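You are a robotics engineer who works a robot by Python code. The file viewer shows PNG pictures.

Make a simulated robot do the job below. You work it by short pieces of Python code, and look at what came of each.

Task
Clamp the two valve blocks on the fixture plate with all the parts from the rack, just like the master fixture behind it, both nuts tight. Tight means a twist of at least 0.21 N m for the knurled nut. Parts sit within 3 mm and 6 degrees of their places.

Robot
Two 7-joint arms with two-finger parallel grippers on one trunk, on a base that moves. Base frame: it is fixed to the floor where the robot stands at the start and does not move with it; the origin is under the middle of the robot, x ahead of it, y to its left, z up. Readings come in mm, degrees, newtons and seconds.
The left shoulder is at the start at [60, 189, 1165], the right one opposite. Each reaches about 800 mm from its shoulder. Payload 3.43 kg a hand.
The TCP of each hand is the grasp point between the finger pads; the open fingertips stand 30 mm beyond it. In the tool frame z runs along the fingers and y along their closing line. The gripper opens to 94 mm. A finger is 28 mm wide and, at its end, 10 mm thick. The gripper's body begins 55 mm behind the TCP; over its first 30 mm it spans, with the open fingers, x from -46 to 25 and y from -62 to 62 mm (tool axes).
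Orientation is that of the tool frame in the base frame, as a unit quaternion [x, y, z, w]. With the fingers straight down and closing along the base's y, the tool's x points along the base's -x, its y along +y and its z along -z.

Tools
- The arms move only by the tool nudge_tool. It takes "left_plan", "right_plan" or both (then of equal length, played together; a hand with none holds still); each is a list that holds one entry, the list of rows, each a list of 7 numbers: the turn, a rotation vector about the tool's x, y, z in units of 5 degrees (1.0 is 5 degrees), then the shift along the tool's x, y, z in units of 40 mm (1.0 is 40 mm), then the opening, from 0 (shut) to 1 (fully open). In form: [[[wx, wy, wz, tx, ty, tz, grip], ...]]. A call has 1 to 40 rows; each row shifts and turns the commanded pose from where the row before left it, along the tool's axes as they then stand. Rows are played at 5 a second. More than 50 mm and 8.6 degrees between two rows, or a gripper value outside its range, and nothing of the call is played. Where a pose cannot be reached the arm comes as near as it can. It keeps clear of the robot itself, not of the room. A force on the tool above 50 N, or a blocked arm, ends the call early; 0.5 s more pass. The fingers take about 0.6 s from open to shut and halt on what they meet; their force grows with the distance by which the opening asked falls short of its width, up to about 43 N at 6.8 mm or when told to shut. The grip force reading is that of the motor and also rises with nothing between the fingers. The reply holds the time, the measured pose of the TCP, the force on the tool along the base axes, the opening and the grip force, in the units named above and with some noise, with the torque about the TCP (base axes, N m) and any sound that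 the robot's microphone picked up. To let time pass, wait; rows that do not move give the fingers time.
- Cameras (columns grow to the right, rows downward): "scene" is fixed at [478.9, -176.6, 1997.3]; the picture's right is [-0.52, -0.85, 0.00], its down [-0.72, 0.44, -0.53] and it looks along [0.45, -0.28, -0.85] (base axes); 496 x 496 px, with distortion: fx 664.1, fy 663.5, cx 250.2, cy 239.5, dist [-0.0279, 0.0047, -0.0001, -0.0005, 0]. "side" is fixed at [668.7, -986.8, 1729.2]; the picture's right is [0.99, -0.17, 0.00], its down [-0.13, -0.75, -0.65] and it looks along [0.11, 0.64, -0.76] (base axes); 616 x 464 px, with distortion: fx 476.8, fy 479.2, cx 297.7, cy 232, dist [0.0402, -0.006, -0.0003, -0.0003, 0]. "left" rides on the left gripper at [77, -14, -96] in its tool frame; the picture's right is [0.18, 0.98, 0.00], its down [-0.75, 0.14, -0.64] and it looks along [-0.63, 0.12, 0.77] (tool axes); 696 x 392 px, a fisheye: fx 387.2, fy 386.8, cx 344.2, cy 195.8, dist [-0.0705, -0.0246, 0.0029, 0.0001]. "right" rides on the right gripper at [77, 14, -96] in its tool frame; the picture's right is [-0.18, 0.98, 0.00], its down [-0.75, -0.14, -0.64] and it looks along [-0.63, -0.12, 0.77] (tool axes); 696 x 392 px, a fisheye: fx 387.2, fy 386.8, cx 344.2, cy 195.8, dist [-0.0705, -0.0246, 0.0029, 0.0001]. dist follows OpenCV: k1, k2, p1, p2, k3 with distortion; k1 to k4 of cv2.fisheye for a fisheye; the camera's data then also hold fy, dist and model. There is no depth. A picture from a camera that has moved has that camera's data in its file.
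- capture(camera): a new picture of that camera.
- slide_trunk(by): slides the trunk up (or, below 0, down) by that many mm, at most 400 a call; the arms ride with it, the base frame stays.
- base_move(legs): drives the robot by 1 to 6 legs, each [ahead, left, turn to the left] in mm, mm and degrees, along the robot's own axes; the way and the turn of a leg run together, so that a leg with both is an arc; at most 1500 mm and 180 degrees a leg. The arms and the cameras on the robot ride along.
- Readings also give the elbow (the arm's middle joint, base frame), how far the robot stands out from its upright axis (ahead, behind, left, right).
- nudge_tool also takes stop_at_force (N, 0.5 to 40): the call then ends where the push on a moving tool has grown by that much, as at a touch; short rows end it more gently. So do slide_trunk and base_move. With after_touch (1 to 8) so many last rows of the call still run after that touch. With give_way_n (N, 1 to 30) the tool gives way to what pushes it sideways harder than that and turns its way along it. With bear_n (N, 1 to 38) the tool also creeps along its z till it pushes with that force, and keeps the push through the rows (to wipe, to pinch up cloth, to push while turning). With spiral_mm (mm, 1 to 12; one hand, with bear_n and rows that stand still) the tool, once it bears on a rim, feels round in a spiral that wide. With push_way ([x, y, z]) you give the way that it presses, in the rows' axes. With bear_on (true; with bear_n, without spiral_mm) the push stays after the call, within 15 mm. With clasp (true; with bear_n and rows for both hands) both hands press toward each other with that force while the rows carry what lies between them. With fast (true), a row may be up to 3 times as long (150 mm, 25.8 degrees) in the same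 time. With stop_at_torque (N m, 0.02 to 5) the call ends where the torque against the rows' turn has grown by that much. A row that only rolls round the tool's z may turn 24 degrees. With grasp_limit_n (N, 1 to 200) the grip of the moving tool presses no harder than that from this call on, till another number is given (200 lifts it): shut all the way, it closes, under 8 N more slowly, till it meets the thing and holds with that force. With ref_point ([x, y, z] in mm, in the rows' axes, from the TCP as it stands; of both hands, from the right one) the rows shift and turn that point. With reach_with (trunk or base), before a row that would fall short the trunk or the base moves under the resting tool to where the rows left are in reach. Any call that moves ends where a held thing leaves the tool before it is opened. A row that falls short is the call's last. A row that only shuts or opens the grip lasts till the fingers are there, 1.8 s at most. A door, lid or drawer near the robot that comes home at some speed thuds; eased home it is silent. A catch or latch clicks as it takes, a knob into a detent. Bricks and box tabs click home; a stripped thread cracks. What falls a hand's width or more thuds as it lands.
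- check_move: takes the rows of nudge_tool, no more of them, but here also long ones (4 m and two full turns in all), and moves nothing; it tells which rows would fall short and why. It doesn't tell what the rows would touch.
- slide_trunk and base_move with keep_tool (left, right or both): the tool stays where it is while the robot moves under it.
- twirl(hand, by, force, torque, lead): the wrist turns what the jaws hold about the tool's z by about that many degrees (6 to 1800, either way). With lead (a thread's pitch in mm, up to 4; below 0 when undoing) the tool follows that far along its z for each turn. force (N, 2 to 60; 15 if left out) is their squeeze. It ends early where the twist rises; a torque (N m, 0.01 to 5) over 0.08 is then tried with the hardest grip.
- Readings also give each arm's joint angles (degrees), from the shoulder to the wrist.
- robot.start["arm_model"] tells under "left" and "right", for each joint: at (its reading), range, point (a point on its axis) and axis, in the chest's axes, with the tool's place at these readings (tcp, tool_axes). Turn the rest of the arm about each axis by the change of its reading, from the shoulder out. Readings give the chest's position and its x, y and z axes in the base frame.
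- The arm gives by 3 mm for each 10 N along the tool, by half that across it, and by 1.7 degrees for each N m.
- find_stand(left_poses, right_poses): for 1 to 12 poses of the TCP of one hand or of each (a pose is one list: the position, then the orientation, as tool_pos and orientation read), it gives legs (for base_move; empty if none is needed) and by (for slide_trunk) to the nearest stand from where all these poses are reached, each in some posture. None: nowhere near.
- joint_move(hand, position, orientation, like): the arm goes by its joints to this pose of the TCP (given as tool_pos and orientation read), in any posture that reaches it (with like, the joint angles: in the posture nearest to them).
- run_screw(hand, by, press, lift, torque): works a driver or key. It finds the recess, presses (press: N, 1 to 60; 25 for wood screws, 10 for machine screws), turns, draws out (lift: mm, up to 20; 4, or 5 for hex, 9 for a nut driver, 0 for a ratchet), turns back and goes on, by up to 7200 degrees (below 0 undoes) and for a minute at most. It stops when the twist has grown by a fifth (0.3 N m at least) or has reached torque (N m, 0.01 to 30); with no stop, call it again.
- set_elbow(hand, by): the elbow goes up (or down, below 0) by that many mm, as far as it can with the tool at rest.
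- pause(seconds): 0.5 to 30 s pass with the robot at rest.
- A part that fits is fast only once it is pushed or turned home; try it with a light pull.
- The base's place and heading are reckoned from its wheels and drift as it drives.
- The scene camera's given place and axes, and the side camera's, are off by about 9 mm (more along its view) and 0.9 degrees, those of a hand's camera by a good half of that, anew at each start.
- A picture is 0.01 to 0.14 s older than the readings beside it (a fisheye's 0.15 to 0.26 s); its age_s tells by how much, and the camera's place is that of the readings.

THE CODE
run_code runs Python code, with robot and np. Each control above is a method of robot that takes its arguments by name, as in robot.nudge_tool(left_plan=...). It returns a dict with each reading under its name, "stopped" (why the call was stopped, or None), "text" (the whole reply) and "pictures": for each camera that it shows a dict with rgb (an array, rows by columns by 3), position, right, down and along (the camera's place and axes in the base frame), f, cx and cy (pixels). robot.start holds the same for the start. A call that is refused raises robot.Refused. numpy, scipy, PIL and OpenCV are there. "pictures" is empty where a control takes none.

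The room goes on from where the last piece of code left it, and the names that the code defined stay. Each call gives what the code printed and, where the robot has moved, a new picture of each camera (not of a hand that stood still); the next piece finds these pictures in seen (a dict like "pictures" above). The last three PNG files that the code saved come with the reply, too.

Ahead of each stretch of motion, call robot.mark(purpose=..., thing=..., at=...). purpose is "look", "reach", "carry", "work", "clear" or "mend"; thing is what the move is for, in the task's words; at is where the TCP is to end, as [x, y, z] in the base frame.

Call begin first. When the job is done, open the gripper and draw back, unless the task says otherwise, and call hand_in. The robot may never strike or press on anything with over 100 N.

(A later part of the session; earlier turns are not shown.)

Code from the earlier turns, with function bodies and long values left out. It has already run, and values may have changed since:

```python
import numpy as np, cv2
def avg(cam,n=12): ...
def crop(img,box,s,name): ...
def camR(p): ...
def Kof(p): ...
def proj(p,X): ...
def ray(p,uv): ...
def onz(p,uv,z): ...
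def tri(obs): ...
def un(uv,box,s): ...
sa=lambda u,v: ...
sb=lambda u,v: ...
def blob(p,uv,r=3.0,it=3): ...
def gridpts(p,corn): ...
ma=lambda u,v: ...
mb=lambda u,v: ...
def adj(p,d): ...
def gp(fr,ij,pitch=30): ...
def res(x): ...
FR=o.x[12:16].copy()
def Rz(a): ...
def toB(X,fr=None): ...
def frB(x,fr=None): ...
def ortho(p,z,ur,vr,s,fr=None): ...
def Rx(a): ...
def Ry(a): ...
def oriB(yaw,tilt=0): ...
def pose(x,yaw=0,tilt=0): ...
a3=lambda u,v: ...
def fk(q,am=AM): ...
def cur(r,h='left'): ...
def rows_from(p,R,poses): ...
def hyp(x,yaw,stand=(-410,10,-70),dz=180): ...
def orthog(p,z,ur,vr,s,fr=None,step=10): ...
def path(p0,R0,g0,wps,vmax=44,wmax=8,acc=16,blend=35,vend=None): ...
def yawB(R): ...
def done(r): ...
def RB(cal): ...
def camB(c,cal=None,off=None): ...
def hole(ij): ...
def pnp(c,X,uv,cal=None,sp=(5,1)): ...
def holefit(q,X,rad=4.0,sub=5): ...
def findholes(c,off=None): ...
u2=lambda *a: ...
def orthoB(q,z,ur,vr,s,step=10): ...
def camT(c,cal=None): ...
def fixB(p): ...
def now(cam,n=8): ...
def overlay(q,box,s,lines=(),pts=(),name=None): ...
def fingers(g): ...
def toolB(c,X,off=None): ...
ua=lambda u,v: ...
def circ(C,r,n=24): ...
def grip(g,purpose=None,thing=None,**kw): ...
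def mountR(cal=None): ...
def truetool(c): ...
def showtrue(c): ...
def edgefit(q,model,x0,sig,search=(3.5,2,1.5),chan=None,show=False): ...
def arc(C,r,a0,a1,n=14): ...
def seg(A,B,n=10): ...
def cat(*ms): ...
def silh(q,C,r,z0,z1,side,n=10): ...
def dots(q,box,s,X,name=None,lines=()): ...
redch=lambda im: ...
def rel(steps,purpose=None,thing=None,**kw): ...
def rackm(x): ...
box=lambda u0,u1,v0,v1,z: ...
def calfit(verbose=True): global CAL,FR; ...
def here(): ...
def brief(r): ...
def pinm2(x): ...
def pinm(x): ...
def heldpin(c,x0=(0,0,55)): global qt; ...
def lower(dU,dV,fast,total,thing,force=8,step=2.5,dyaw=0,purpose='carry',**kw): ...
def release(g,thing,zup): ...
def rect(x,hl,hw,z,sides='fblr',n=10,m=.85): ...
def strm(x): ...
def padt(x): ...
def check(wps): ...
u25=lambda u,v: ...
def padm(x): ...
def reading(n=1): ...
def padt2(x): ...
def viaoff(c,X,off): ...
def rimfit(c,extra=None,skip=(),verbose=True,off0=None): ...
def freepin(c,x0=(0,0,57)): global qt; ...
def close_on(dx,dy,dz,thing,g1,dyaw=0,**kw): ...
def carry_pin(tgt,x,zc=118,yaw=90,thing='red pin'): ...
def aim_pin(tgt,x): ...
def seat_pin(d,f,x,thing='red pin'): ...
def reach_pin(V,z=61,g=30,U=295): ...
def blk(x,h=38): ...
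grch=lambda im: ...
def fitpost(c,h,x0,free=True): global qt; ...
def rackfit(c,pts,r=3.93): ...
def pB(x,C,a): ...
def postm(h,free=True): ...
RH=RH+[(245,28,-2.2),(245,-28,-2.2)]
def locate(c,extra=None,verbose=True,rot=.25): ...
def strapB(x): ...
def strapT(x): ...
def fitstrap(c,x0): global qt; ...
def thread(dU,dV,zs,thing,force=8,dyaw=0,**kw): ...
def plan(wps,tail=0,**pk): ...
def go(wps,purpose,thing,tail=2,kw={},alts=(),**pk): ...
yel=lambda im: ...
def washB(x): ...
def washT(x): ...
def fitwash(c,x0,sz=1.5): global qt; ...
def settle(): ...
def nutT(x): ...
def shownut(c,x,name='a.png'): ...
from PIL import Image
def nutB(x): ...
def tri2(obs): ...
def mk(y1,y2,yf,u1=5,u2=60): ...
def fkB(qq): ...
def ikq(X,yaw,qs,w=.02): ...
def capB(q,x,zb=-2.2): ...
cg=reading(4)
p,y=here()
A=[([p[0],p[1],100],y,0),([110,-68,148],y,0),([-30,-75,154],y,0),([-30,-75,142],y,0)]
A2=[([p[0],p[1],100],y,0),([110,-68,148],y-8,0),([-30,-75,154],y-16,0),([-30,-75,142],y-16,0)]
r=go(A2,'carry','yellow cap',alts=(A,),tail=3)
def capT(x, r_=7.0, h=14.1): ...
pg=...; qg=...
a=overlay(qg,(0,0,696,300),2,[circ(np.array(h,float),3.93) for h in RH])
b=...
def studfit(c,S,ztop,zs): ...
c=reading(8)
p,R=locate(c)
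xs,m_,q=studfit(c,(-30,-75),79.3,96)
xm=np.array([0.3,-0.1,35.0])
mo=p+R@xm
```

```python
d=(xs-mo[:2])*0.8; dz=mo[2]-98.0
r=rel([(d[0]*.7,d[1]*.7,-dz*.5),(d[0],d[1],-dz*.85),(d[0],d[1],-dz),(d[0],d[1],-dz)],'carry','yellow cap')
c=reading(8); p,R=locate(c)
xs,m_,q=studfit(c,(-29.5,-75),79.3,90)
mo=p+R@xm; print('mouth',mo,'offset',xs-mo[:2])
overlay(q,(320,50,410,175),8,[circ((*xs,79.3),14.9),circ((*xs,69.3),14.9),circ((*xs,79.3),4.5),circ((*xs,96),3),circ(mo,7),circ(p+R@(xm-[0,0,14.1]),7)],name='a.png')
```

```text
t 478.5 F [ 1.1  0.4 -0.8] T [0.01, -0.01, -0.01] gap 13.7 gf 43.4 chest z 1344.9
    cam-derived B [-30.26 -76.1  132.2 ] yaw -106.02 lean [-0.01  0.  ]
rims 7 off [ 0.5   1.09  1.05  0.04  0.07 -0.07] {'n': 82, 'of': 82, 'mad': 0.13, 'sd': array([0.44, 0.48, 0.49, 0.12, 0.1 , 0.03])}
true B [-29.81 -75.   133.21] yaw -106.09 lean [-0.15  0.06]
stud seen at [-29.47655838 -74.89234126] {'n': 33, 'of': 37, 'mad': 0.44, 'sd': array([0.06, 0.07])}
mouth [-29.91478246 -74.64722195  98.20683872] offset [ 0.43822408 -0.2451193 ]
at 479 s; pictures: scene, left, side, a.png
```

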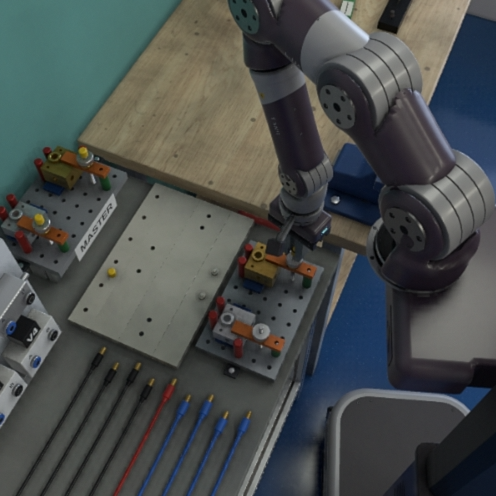

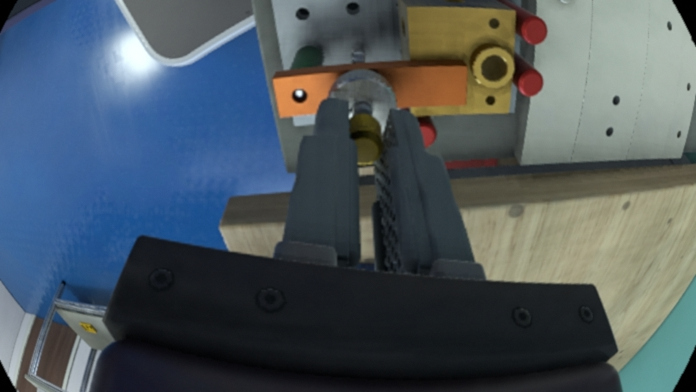

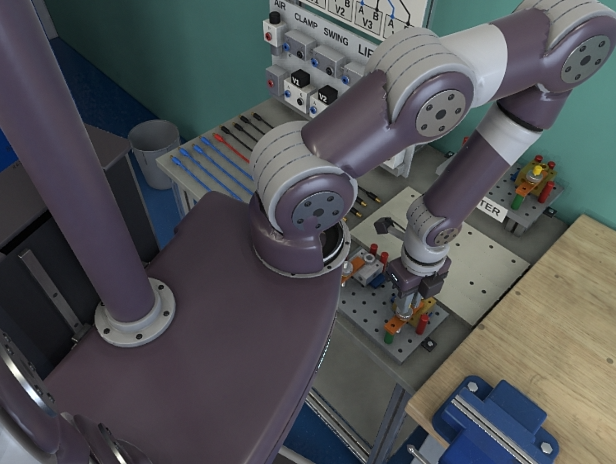

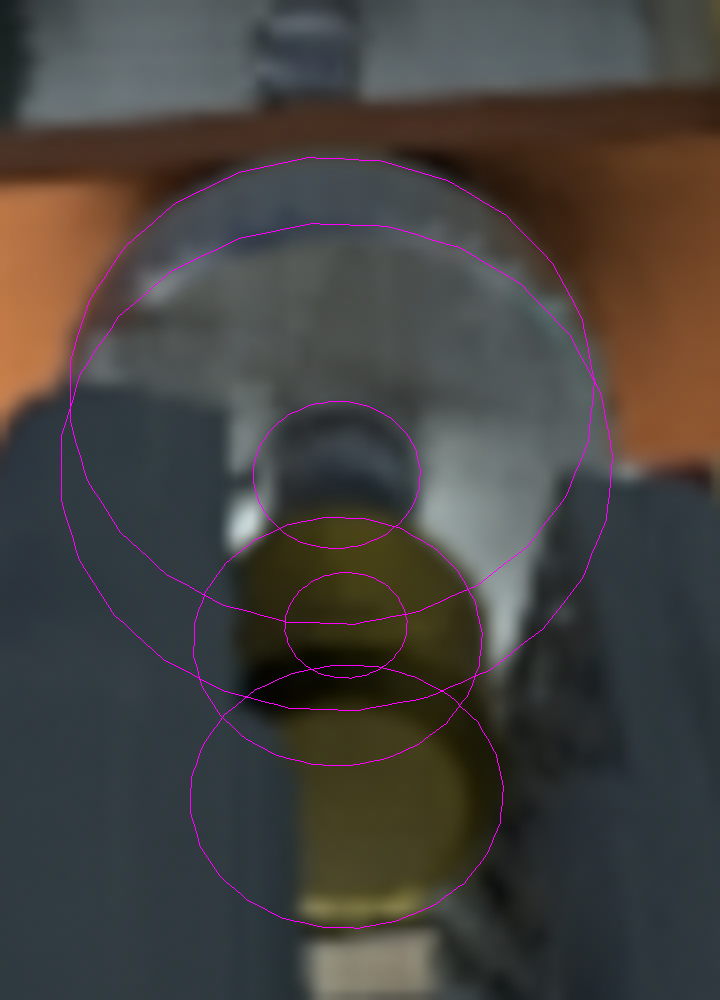

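```python
r=thread(0.4,-0.15,[1,2,3,4,5.5,7,8.5,10,11,12,13,14,15,16],'yellow cap',force=7)
c=reading(8); p,R=locate(c)
mo=p+R@xm; print('mouth',mo,'top',mo[2]+14.1)
q=camB(c,None,c['off'])
overlay(q,(320,50,410,175),8,[circ((*xs,79.3),14.9),circ((*xs,79.3),4.5),circ(mo,7),circ(p+R@(xm-[0,0,14.1]),7)],name='a.png')
```

```text
t 481.7 F [-0.7 -1.3  4. ] T [-0.03, -0.01, 0.0] gap 13.7 gf 42.8 chest z 1344.9
    ['heard: snap', "stopped in row 13 (left hand): the force on the tool changed by as much as was asked; the commanded pose now lies on the row's line, as far along as the tool got"]
    cam-derived B [-29.41 -75.03 120.47] yaw -106.04 lean [ 0.05 -0.06]
rims 6 off [ 0.24  0.05  1.08  0.09  0.17 -0.04] {'n': 72, 'of': 72, 'mad': 0.14, 'sd': array([0.46, 0.46, 0.48, 0.12, 0.1 , 0.04])}
true B [-29.36 -74.87 121.44] yaw -106.08 lean [-0.18  0.06]
mouth [-29.48265925 -74.52034962  86.43749323] top 100.5374932266851
at 482 s; pictures: scene, left, side, a.png
```

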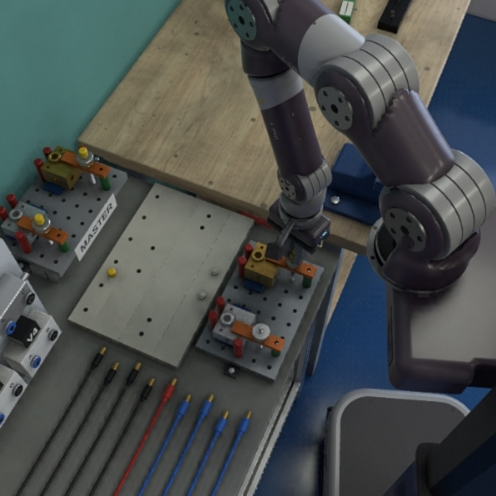

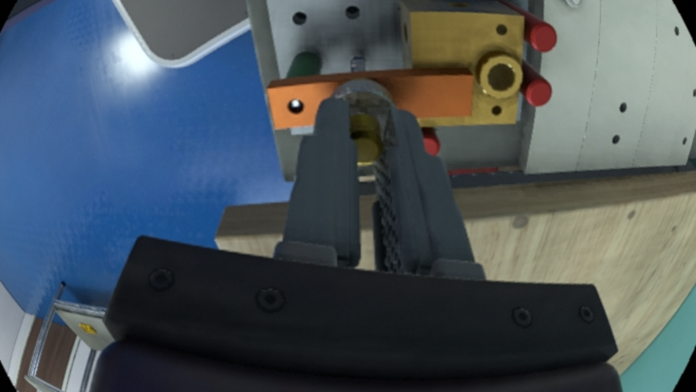

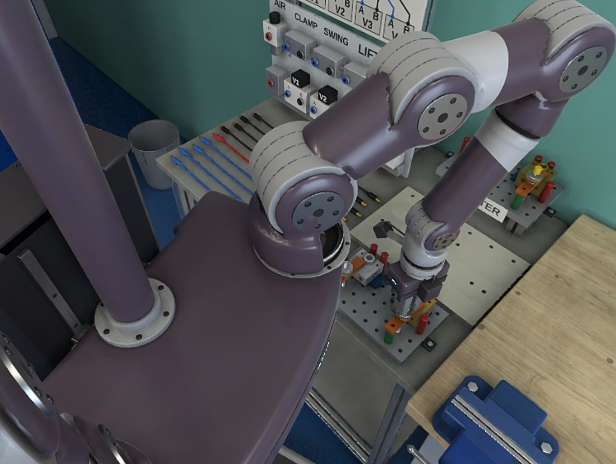

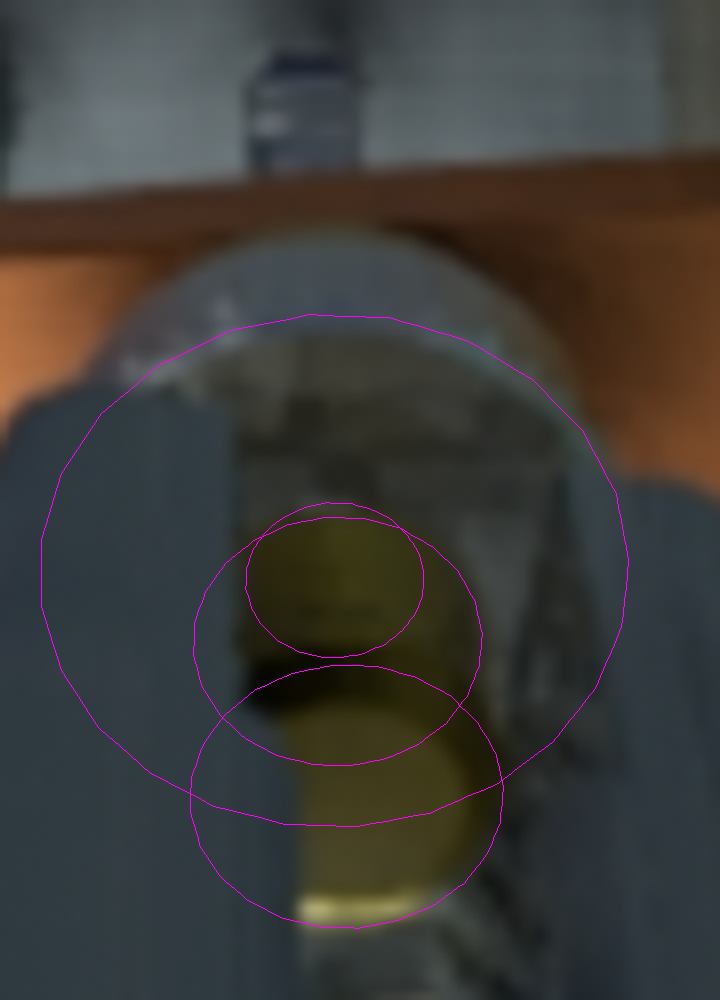

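```python
s=now('side'); sc=now('scene')
def handbox(X,yaw):
    Rr=Rz(-FR[3])@oriB(yaw); L=[]
    for (x0,x1,y0,y1,z0,z1) in [(-25,25,-47,47,-85,-55),(60,100,-35,8,-115,-75)]:
        for z in (z0,z1): L.append([np.array(X)+Rr@np.array(v) for v in [(x0,y0,z),(x1,y0,z),(x1,y1,z),(x0,y1,z),(x0,y0,z)]])
    return L
L=handbox((286.5,55.9,33),-90)
grid=[[(u,100,-20),(u,300,-20)] for u in (200,250,300,350,400)]+[[(200,v,-20),(400,v,-20)] for v in (100,150,200,250,300)]
a=overlay(sc,(0,190,200,420),4,L+grid); b=overlay(s,(330,60,530,290),4,L+grid)
im=Image.new('RGB',(1600,920)); im.paste(a,(0,0)); im.paste(b,(800,0)); im.save('a.png')
```

```text
at 482 s; pictures: a.png
```

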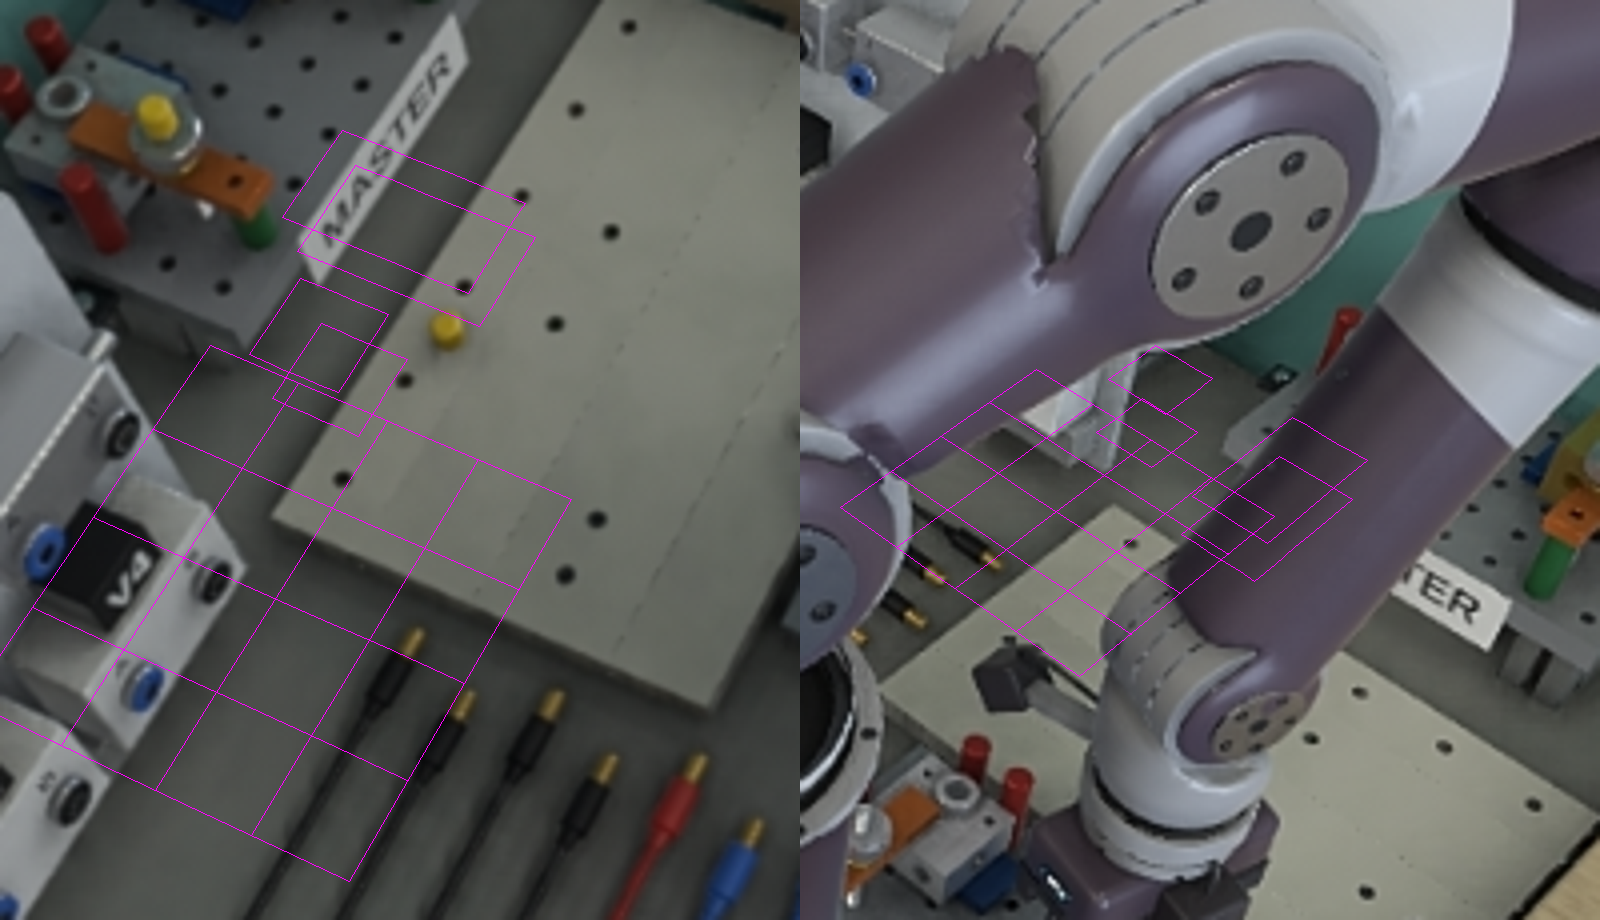

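```python
p,y=release(27,'yellow cap',155)
def mk(yf,y1): return [([p[0],p[1],156],y,27),([130,-8,156],y1,29),([285.5,55.9,135],yf,30),([285.5,55.9,64],yf,30)]
r=go(mk(-90,-92),'reach','second yellow cap',alts=(mk(-85,-90),mk(-90,-100)),tail=3)
c=reading(4); p,R=locate(c); print(p)
q=camB(c,None,c['off'])
xc,inf=edgefit(q,lambda x:capB(q,x),np.array([286.5,55.9,11.9,7.0]),[3,3,.3,.2],search=(4,2.5,1.5),chan=yel); print(xc,inf)
print('axis at cap',p+R[:,2]*(p[2]-8))
overlay(q,(0,0,696,392),2,[circ(xc[:3],xc[3]),circ((xc[0],xc[1],-2.2),xc[3])],name='a.png')
```

```text
t 482.2 F [-0.1 -0.   0.2] T [0.01, 0.0, 0.01] gap 26.6 gf 0.1 chest z 1344.9
    cam-derived B [-28.98 -75.15 118.95] yaw -106.00 lean [-0.09 -0.03]
t 485.7 F [0.6 0.1 0.3] T [-0.03, 0.0, -0.01] gap 29.9 gf 0.1 chest z 1345.2
    cam-derived B [285.49  55.93  66.39] yaw -89.75 lean [ 0.11 -0.13]
    q [75.9, 87.9, -6.3, 63.5, 0.1, 34.8, -94.9] rows 17
rims 8 off [ 0.92  0.11 -0.61  0.08  0.23 -0.23] {'n': 87, 'of': 93, 'mad': 0.32, 'sd': array([0.29, 0.28, 0.37, 0.1 , 0.06, 0.04])}
true B [285.82  56.07  65.3 ] yaw -89.97 lean [-0.19 -0.02]
[285.81947114  56.07001301  65.30389198]
[287.43695065  54.95765497  11.65711157   6.94462109] {'n': 29, 'of': 32, 'mad': 0.15, 'sd': array([0.06, 0.1 , 0.3 , 0.06])}
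axis at cap [285.62964339  56.04676886   8.00031913]
at 486 s; pictures: scene, left, side, a.png
```

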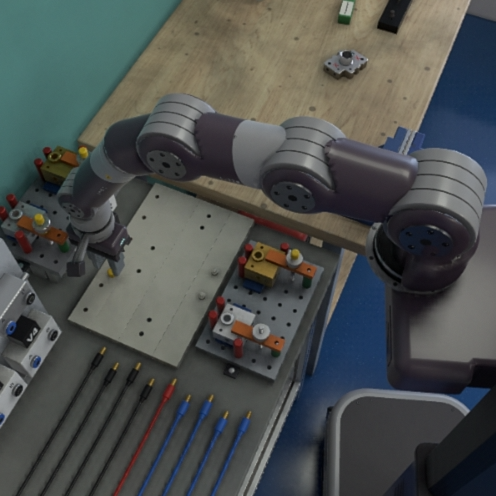

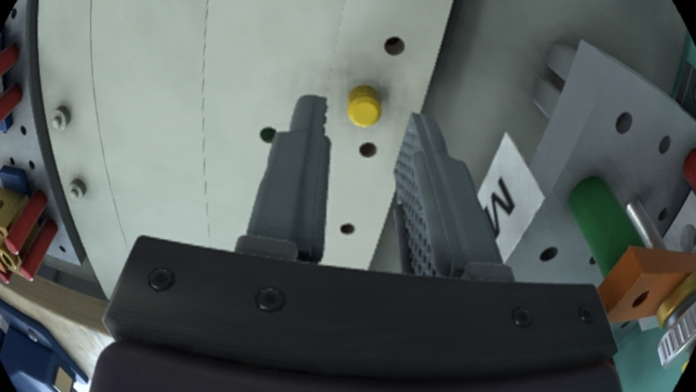

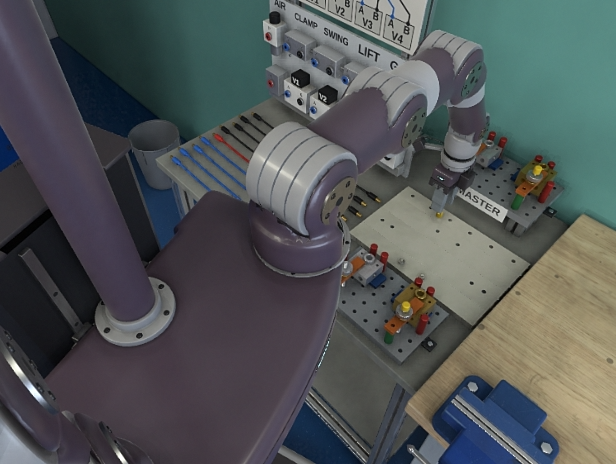

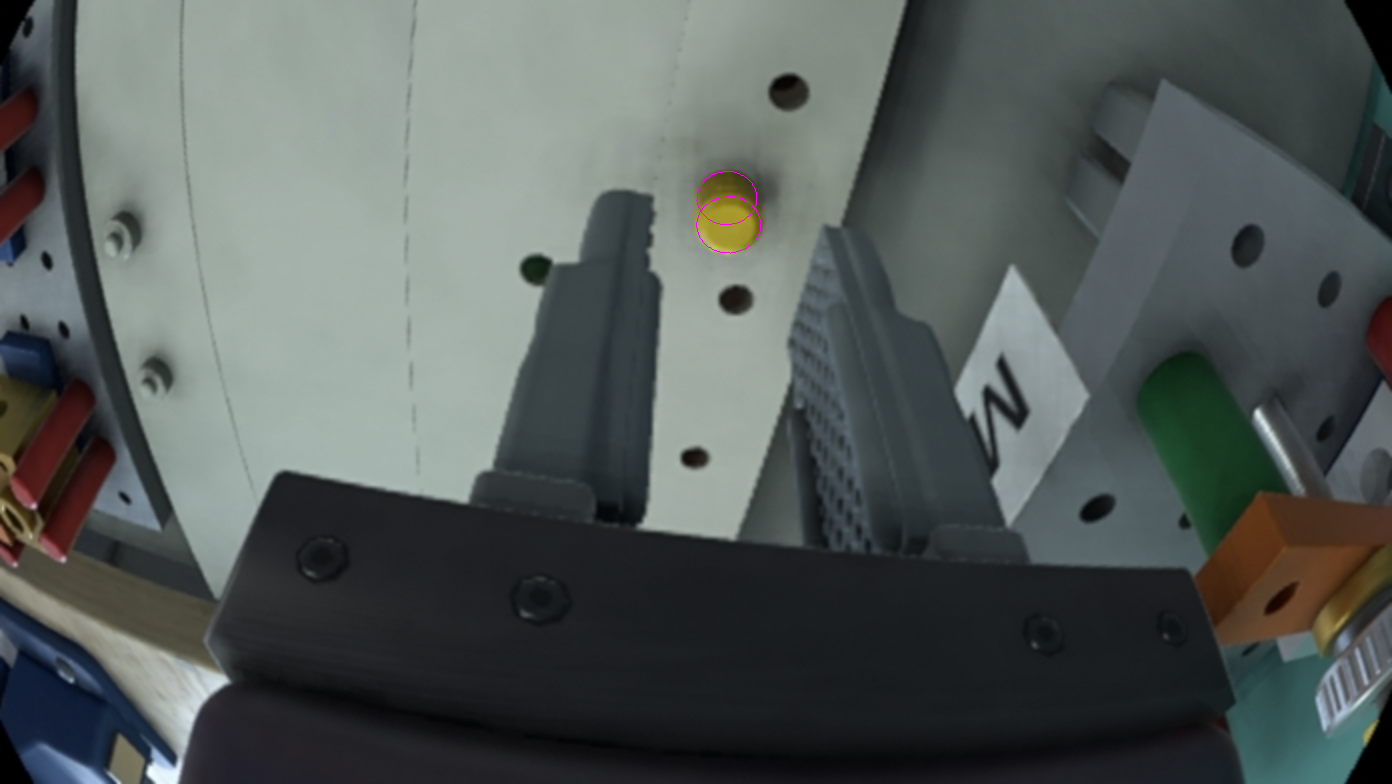

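```python
dU,dV=(xc[0]-285.7)*.9,(xc[1]-56.05)*.6; dz=34.6-p[2]
st=[(dU*.6,dV*.6,dz*.3,0,29),(dU,dV,dz*.65,0,27),(dU,dV,dz*.9,0,26),(dU,dV,dz,0,25),(dU,dV,dz,0,25)]
r=rel(st,'reach','second yellow cap'); print(r['left_joint angles'])
c=reading(4); p,R=locate(c); print(p)
q=camB(c,None,c['off']); xc,inf=edgefit(q,lambda x:capB(q,x),xc,[3,3,.3,.2],search=(4,2.5,1.5),chan=yel); print(xc,inf); xt=R.T@(xc[:3]-p); print('cap top in tool',xt)
overlay(q,(0,0,696,392),2,[circ(xc[:3],xc[3]),circ((xc[0],xc[1],-2.2),xc[3])],name='a.png')
```

```text
t 487.3 F [1.  0.1 0.2] T [0.0, 0.0, 0.02] gap 24.8 gf 0.1 chest z 1345.2
    cam-derived B [288.6   54.5   34.73] yaw -89.67 lean [0.1  0.07]
[75.7, 94.1, -6.7, 56.8, -0.2, 35.6, -94.5]
rims 5 off [-2.24  1.15  1.14  0.07 -0.1  -0.1 ] {'n': 47, 'of': 60, 'mad': 0.26, 'sd': array([0.32, 0.32, 0.38, 0.12, 0.09, 0.06])}
true B [286.44  55.73  35.5 ] yaw -89.77 lean [0.13 0.17]
[286.43877644  55.73008963  35.49949585]
[286.53201676  55.31970447  11.69877      6.96292055] {'n': 28, 'of': 32, 'mad': 0.27, 'sd': array([0.06, 0.09, 0.22, 0.06])}
cap top in tool [-0.48091159  0.03825335 23.79955717]
at 487 s; pictures: scene, left, side, a.png
```

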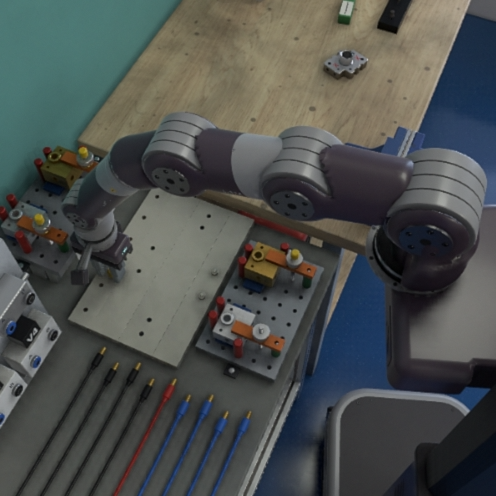

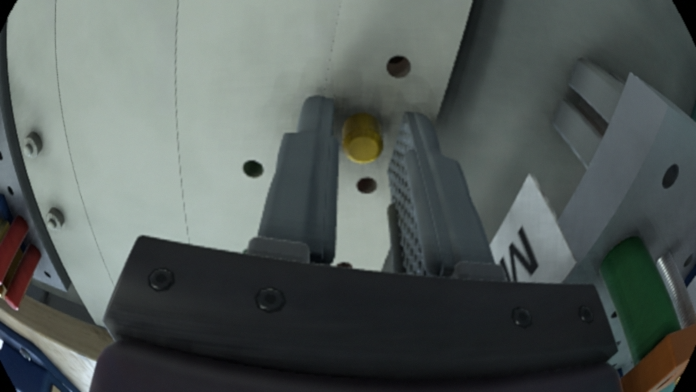

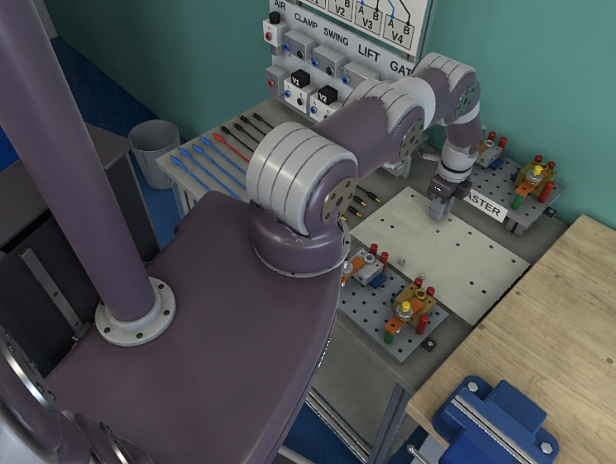

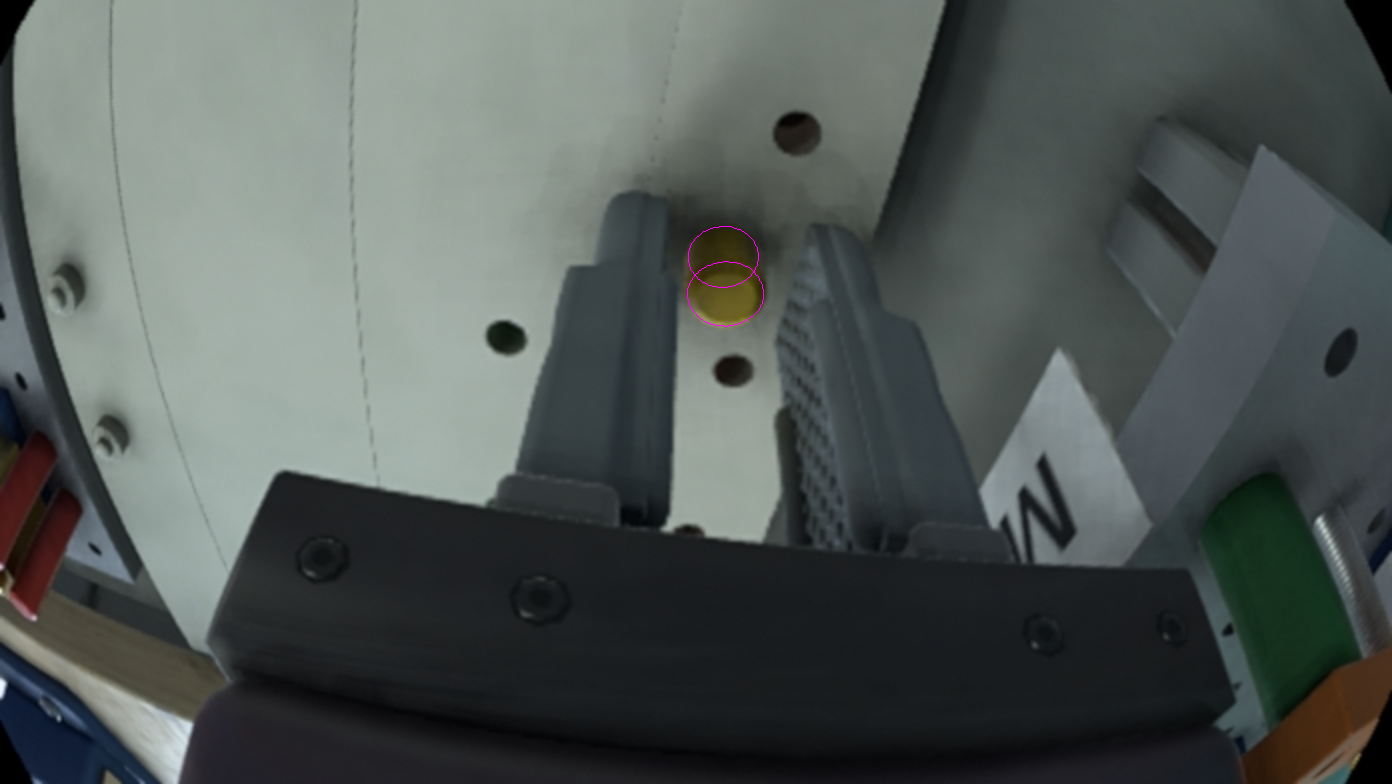

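```python
xm=np.array([xt[0],-0.1,p[2]+2.2]); print(xm)
r=grip(0,'reach','second yellow cap')
assert 10<r['left_finger_gap']<16
p,y=here()
def mk(yf,y1): return [([p[0]-2,p[1],100],y,0),([120,66,138],y1,0),([-30,75,144],yf,0),([-30,75,131],yf,0)]
r=go(mk(-77,-85),'carry','second yellow cap',alts=(mk(-77,-80),mk(-85,-88)),tail=3)
c=reading(8); p,R=locate(c); print(p)
xx,inf=edgefit(camT(c),lambda x:capT(np.r_[x,xm[2]]),np.array([0,0.]),[2,2],search=(3,2,1.5),chan=yel); print('cap in hand',xx,inf)
xs,m_,q=studfit(c,(-30,75),67.3,84)
mo=p+R@xm; print('mouth',mo,'offset',xs-mo[:2])
overlay(q,(320,50,410,175),8,[circ((*xs,67.3),14.9),circ((*xs,57.3),14.9),circ((*xs,67.3),4.5),circ((*xs,84),3),circ(mo,7),circ(p+R@(xm-[0,0,14.1]),7)],name='a.png')
```

```text
[-0.48091159 -0.1        37.69949585]
t 487.9 F [ 1.2 -0.5  0.4] T [0.02, -0.02, 0.0] gap 13.6 gf 42.8 chest z 1345.2
    cam-derived B [288.24  54.15  35.96] yaw -89.81 lean [-0.01  0.1 ]
t 491.8 F [-0.   0.4 -0.2] T [0.01, 0.0, 0.02] gap 13.6 gf 42.7 chest z 1345.4
    cam-derived B [-31.3   77.16 128.94] yaw -77.25 lean [ 0.13 -0.14]
    q [90.2, 48.1, 26.5, 130.6, -0.4, -25.3, -96.3] rows 16
rims 12 off [-0.43  0.28  1.02 -0.04  0.02 -0.06] {'n': 144, 'of': 144, 'mad': 0.13, 'sd': array([0.2 , 0.3 , 0.25, 0.06, 0.04, 0.03])}
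true B [-31.67  77.28 130.06] yaw -77.31 lean [ 0.04 -0.16]
[-31.67424664  77.28161273 130.0610581 ]
cap in hand [-1.26949374 -0.03435585] {'n': 17, 'of': 22, 'mad': 0.53, 'sd': array([0.08, 0.13])}
stud seen at [-29.62580153  75.21495545] {'n': 26, 'of': 37, 'mad': 0.32, 'sd': array([0.08, 0.07])}
mouth [-31.63972305  76.6866933   92.36307218] offset [ 2.01392152 -1.47173785]
at 492 s; pictures: scene, left, side, a.png
```

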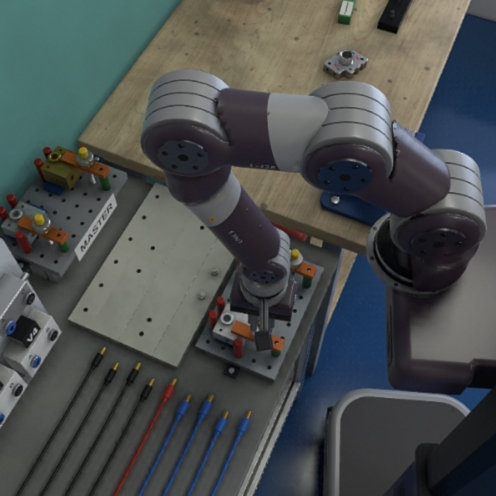

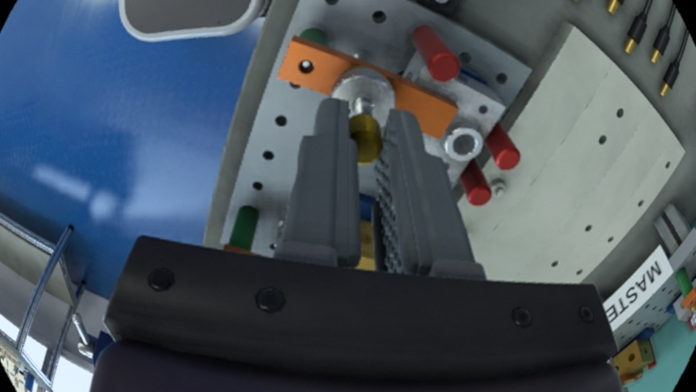

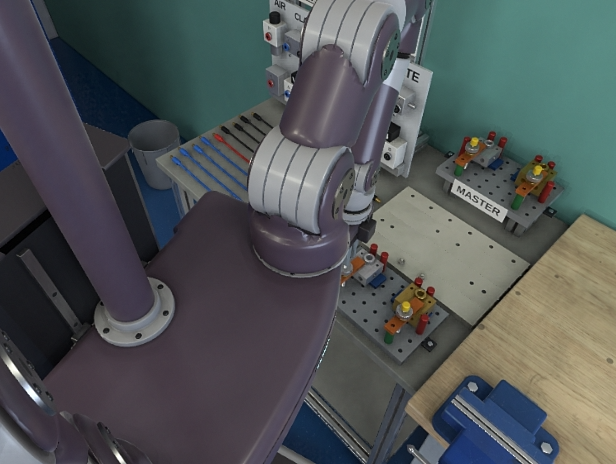

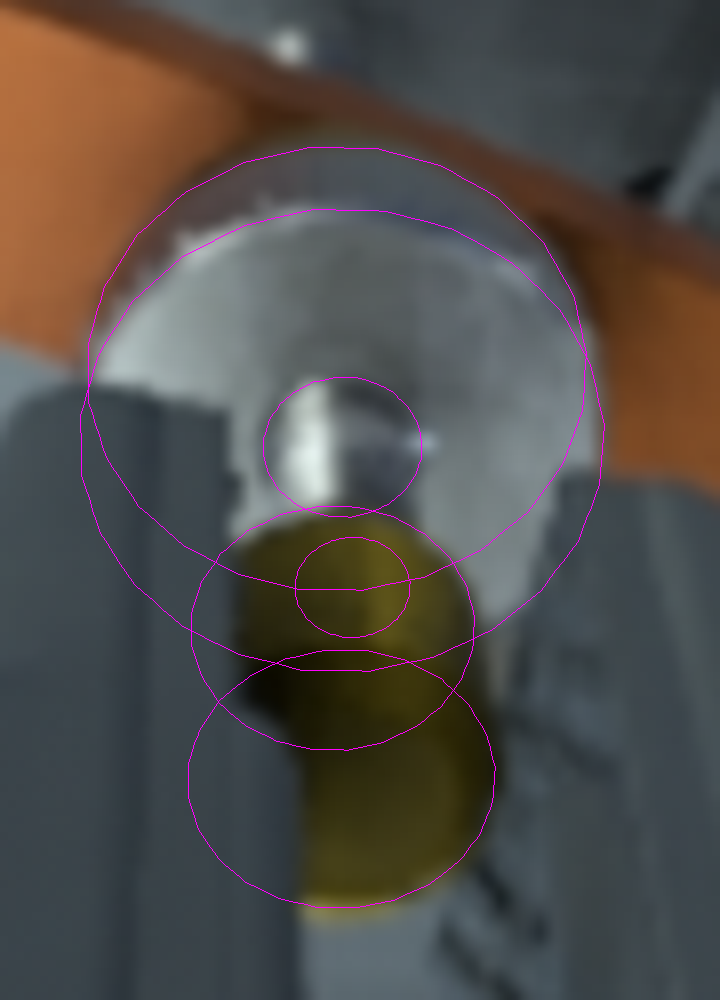

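```python
xm=np.array([-0.9,0,37.2]); mo=p+R@xm
d=(np.array([-29.7,75.15])-mo[:2])*0.85; dz=mo[2]-86.3; print(d,dz)
r=rel([(d[0]*.7,d[1]*.7,-dz*.5),(d[0],d[1],-dz*.85),(d[0],d[1],-dz),(d[0],d[1],-dz)],'carry','second yellow cap')
c=reading(8); p,R=locate(c)
xs,m_,q=studfit(c,(-29.7,75.1),67.3,78)
mo=p+R@xm; print('mouth',mo,'offset',xs-mo[:2])
overlay(q,(320,50,410,175),8,[circ((*xs,67.3),14.9),circ((*xs,57.3),14.9),circ((*xs,67.3),4.5),circ((*xs,84),3),circ(mo,7),circ(p+R@(xm-[0,0,14.1]),7)],name='a.png')
```

```text
[ 1.48788059 -0.97851051] 6.563764075905667
t 492.8 F [-0.6 -0.9  0.2] T [-0.02, -0.01, 0.0] gap 13.6 gf 43.4 chest z 1345.4
    cam-derived B [-30.07  75.83 122.33] yaw -77.25 lean [ 0.11 -0.21]
rims 12 off [ 0.45  0.29  1.11  0.05  0.04 -0.07] {'n': 144, 'of': 144, 'mad': 0.13, 'sd': array([0.18, 0.27, 0.24, 0.06, 0.04, 0.02])}
true B [-29.64  76.12 123.42] yaw -77.33 lean [ 0.01 -0.14]
stud seen at [-29.93161996  75.16255208] {'n': 25, 'of': 37, 'mad': 0.24, 'sd': array([0.07, 0.07])}
mouth [-29.43229164  75.14981876  86.2244547 ] offset [-0.49932832  0.01273331]
at 493 s; pictures: scene, left, side, a.png
```

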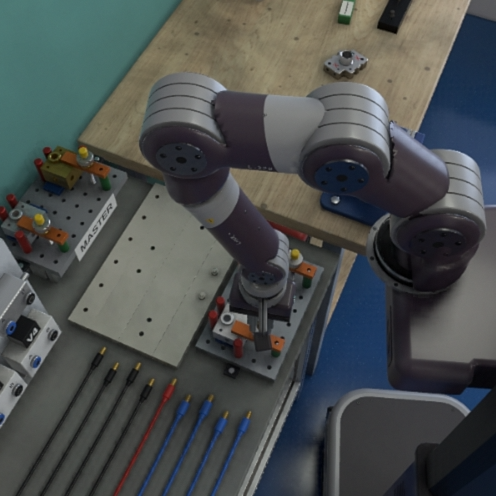

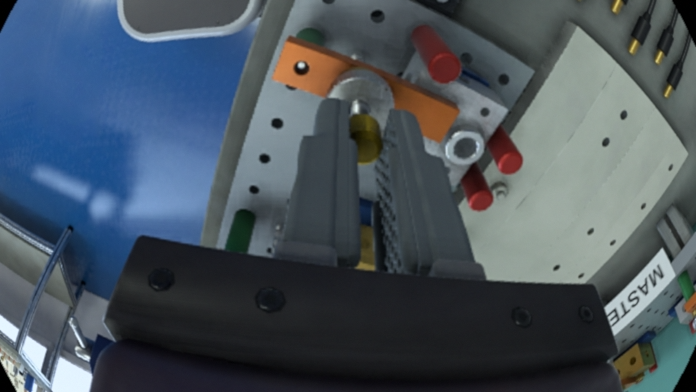

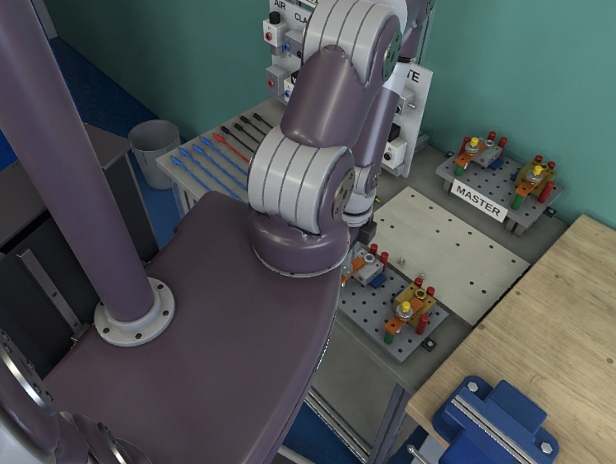

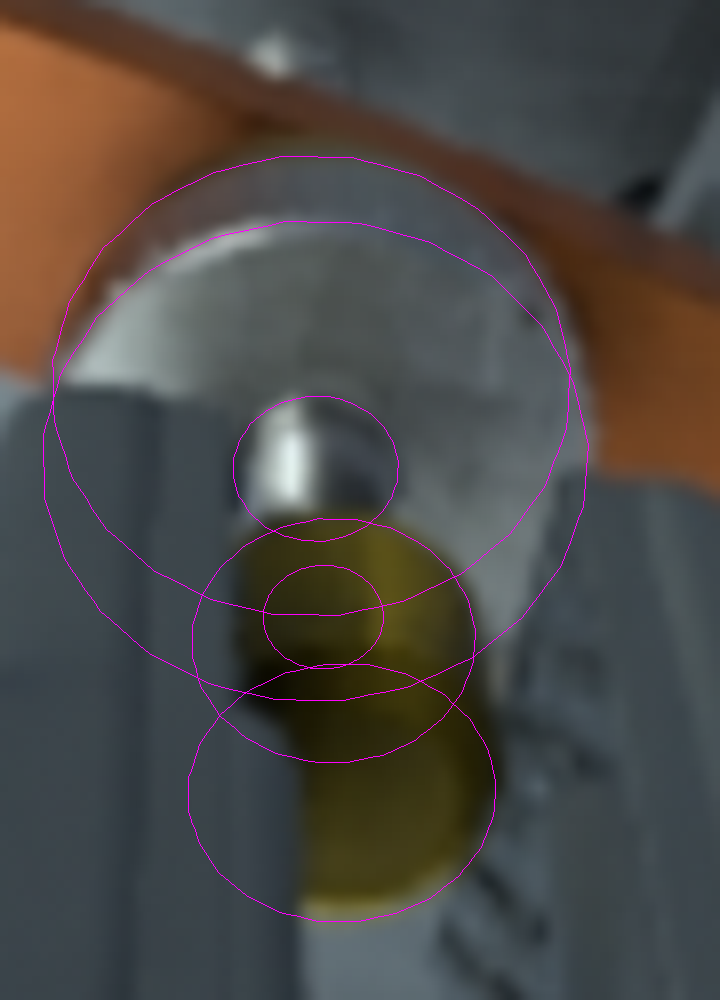

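```python
r=thread(-0.3,0.0,[1,2,3,4,5.5,7,8.5,10,11,12,13,14,15,16,17],'second yellow cap',force=7)
c=reading(8); p,R=locate(c)
mo=p+R@xm; print('mouth',mo,'top',mo[2]+14.1)
q=camB(c,None,c['off'])
overlay(q,(320,50,410,175),8,[circ((*xs,67.3),14.9),circ((*xs,67.3),4.5),circ(mo,7),circ(p+R@(xm-[0,0,14.1]),7)],name='a.png')
```

```text
t 496.4 F [ 1.5 -1.   1.7] T [0.1, 0.0, -0.03] gap 13.6 gf 42.2 chest z 1345.4
    ['heard: snap', "stopped in row 15 (left hand): the force on the tool changed by as much as was asked; the commanded pose now lies on the row's line, as far along as the tool got"]
    cam-derived B [-29.63  76.69 109.92] yaw -77.30 lean [ 0.24 -0.15]
rims 11 off [-0.24 -0.76  0.32  0.08  0.1  -0.03] {'n': 132, 'of': 132, 'mad': 0.15, 'sd': array([0.18, 0.28, 0.25, 0.07, 0.04, 0.03])}
true B [-29.94  76.   110.16] yaw -77.32 lean [ 0.08 -0.05]
mouth [-29.69047873  75.08279399  72.96610517] top 87.06610517285534
at 496 s; pictures: scene, left, side, a.png
```

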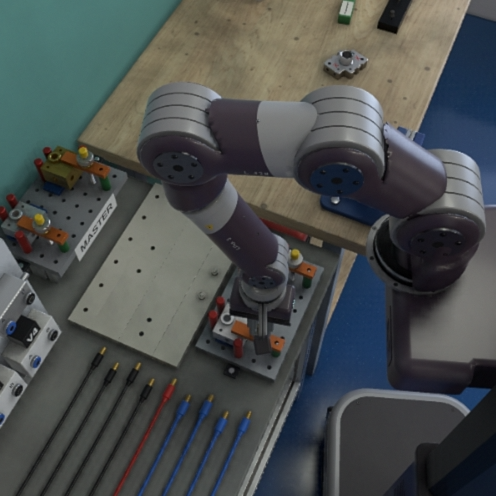

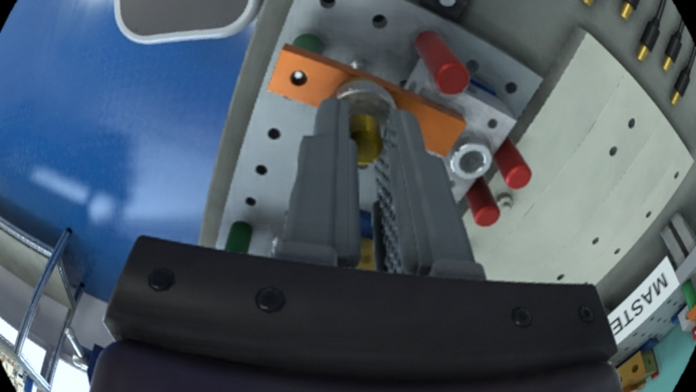

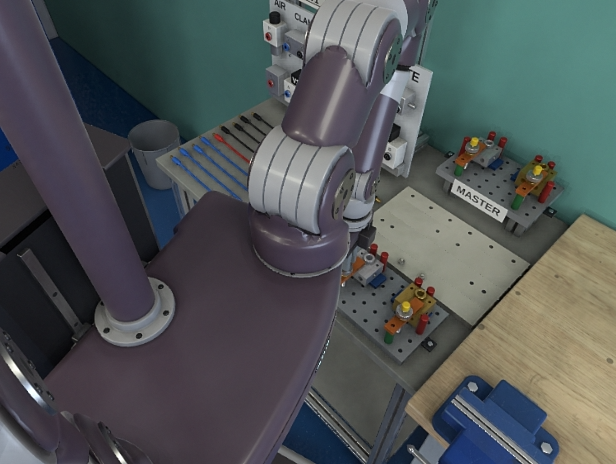

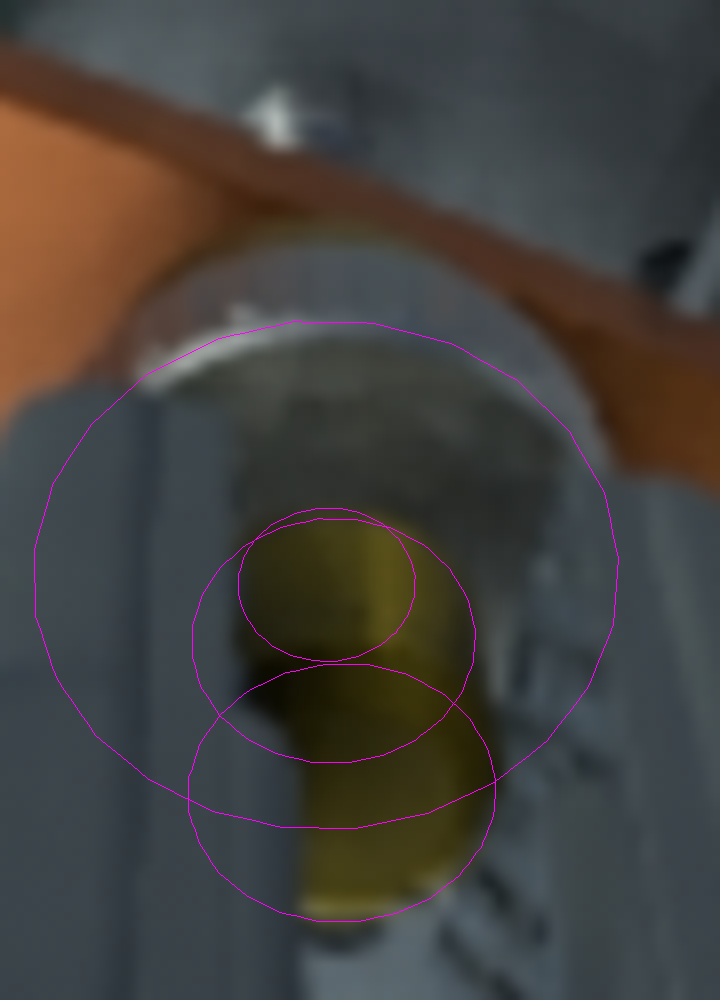

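```python
p,y=release(28,'second yellow cap',220)
def mk(X,yf): return [([p[0],p[1],165],y,34),(X,yf,94)]
r=go(mk([-10,175,235],-77),'clear','second yellow cap',alts=(mk([-20,150,220],-77),mk([-30,110,220],-77)),tail=3)
c=reading(8); p,R=locate(c); print(p)
Image.fromarray(c['pic']['rgb']).resize((1392,784),Image.LANCZOS).save('a.png')
```

```text
t 496.9 F [-0.5  0.1  0. ] T [0.0, 0.01, -0.01] gap 28.1 gf 0.0 chest z 1345.4
    cam-derived B [-31.87  76.55 109.52] yaw -77.24 lean [ 0.09 -0.14]
t 499.4 F [ 0.8 -0.1 -0.5] T [0.02, 0.03, 0.01] gap 91.9 gf 0.0 chest z 1343.3
    cam-derived B [-10.38 175.12 233.26] yaw -77.07 lean [ 0.15 -0.07]
    q [108.9, 29.1, 14.7, 132.6, 0.2, 3.4, -115.2] rows 11
rims 13 off [ 0.47  0.45  2.61  0.12 -0.03  0.09] {'n': 151, 'of': 151, 'mad': 0.39, 'sd': array([0.61, 0.54, 0.55, 0.09, 0.08, 0.05])}
true B [ -9.5  175.73 235.83] yaw -76.99 lean [0.12 0.08]
[ -9.49800478 175.7292189  235.83332309]
at 499 s; pictures: scene, left, side, a.png
```

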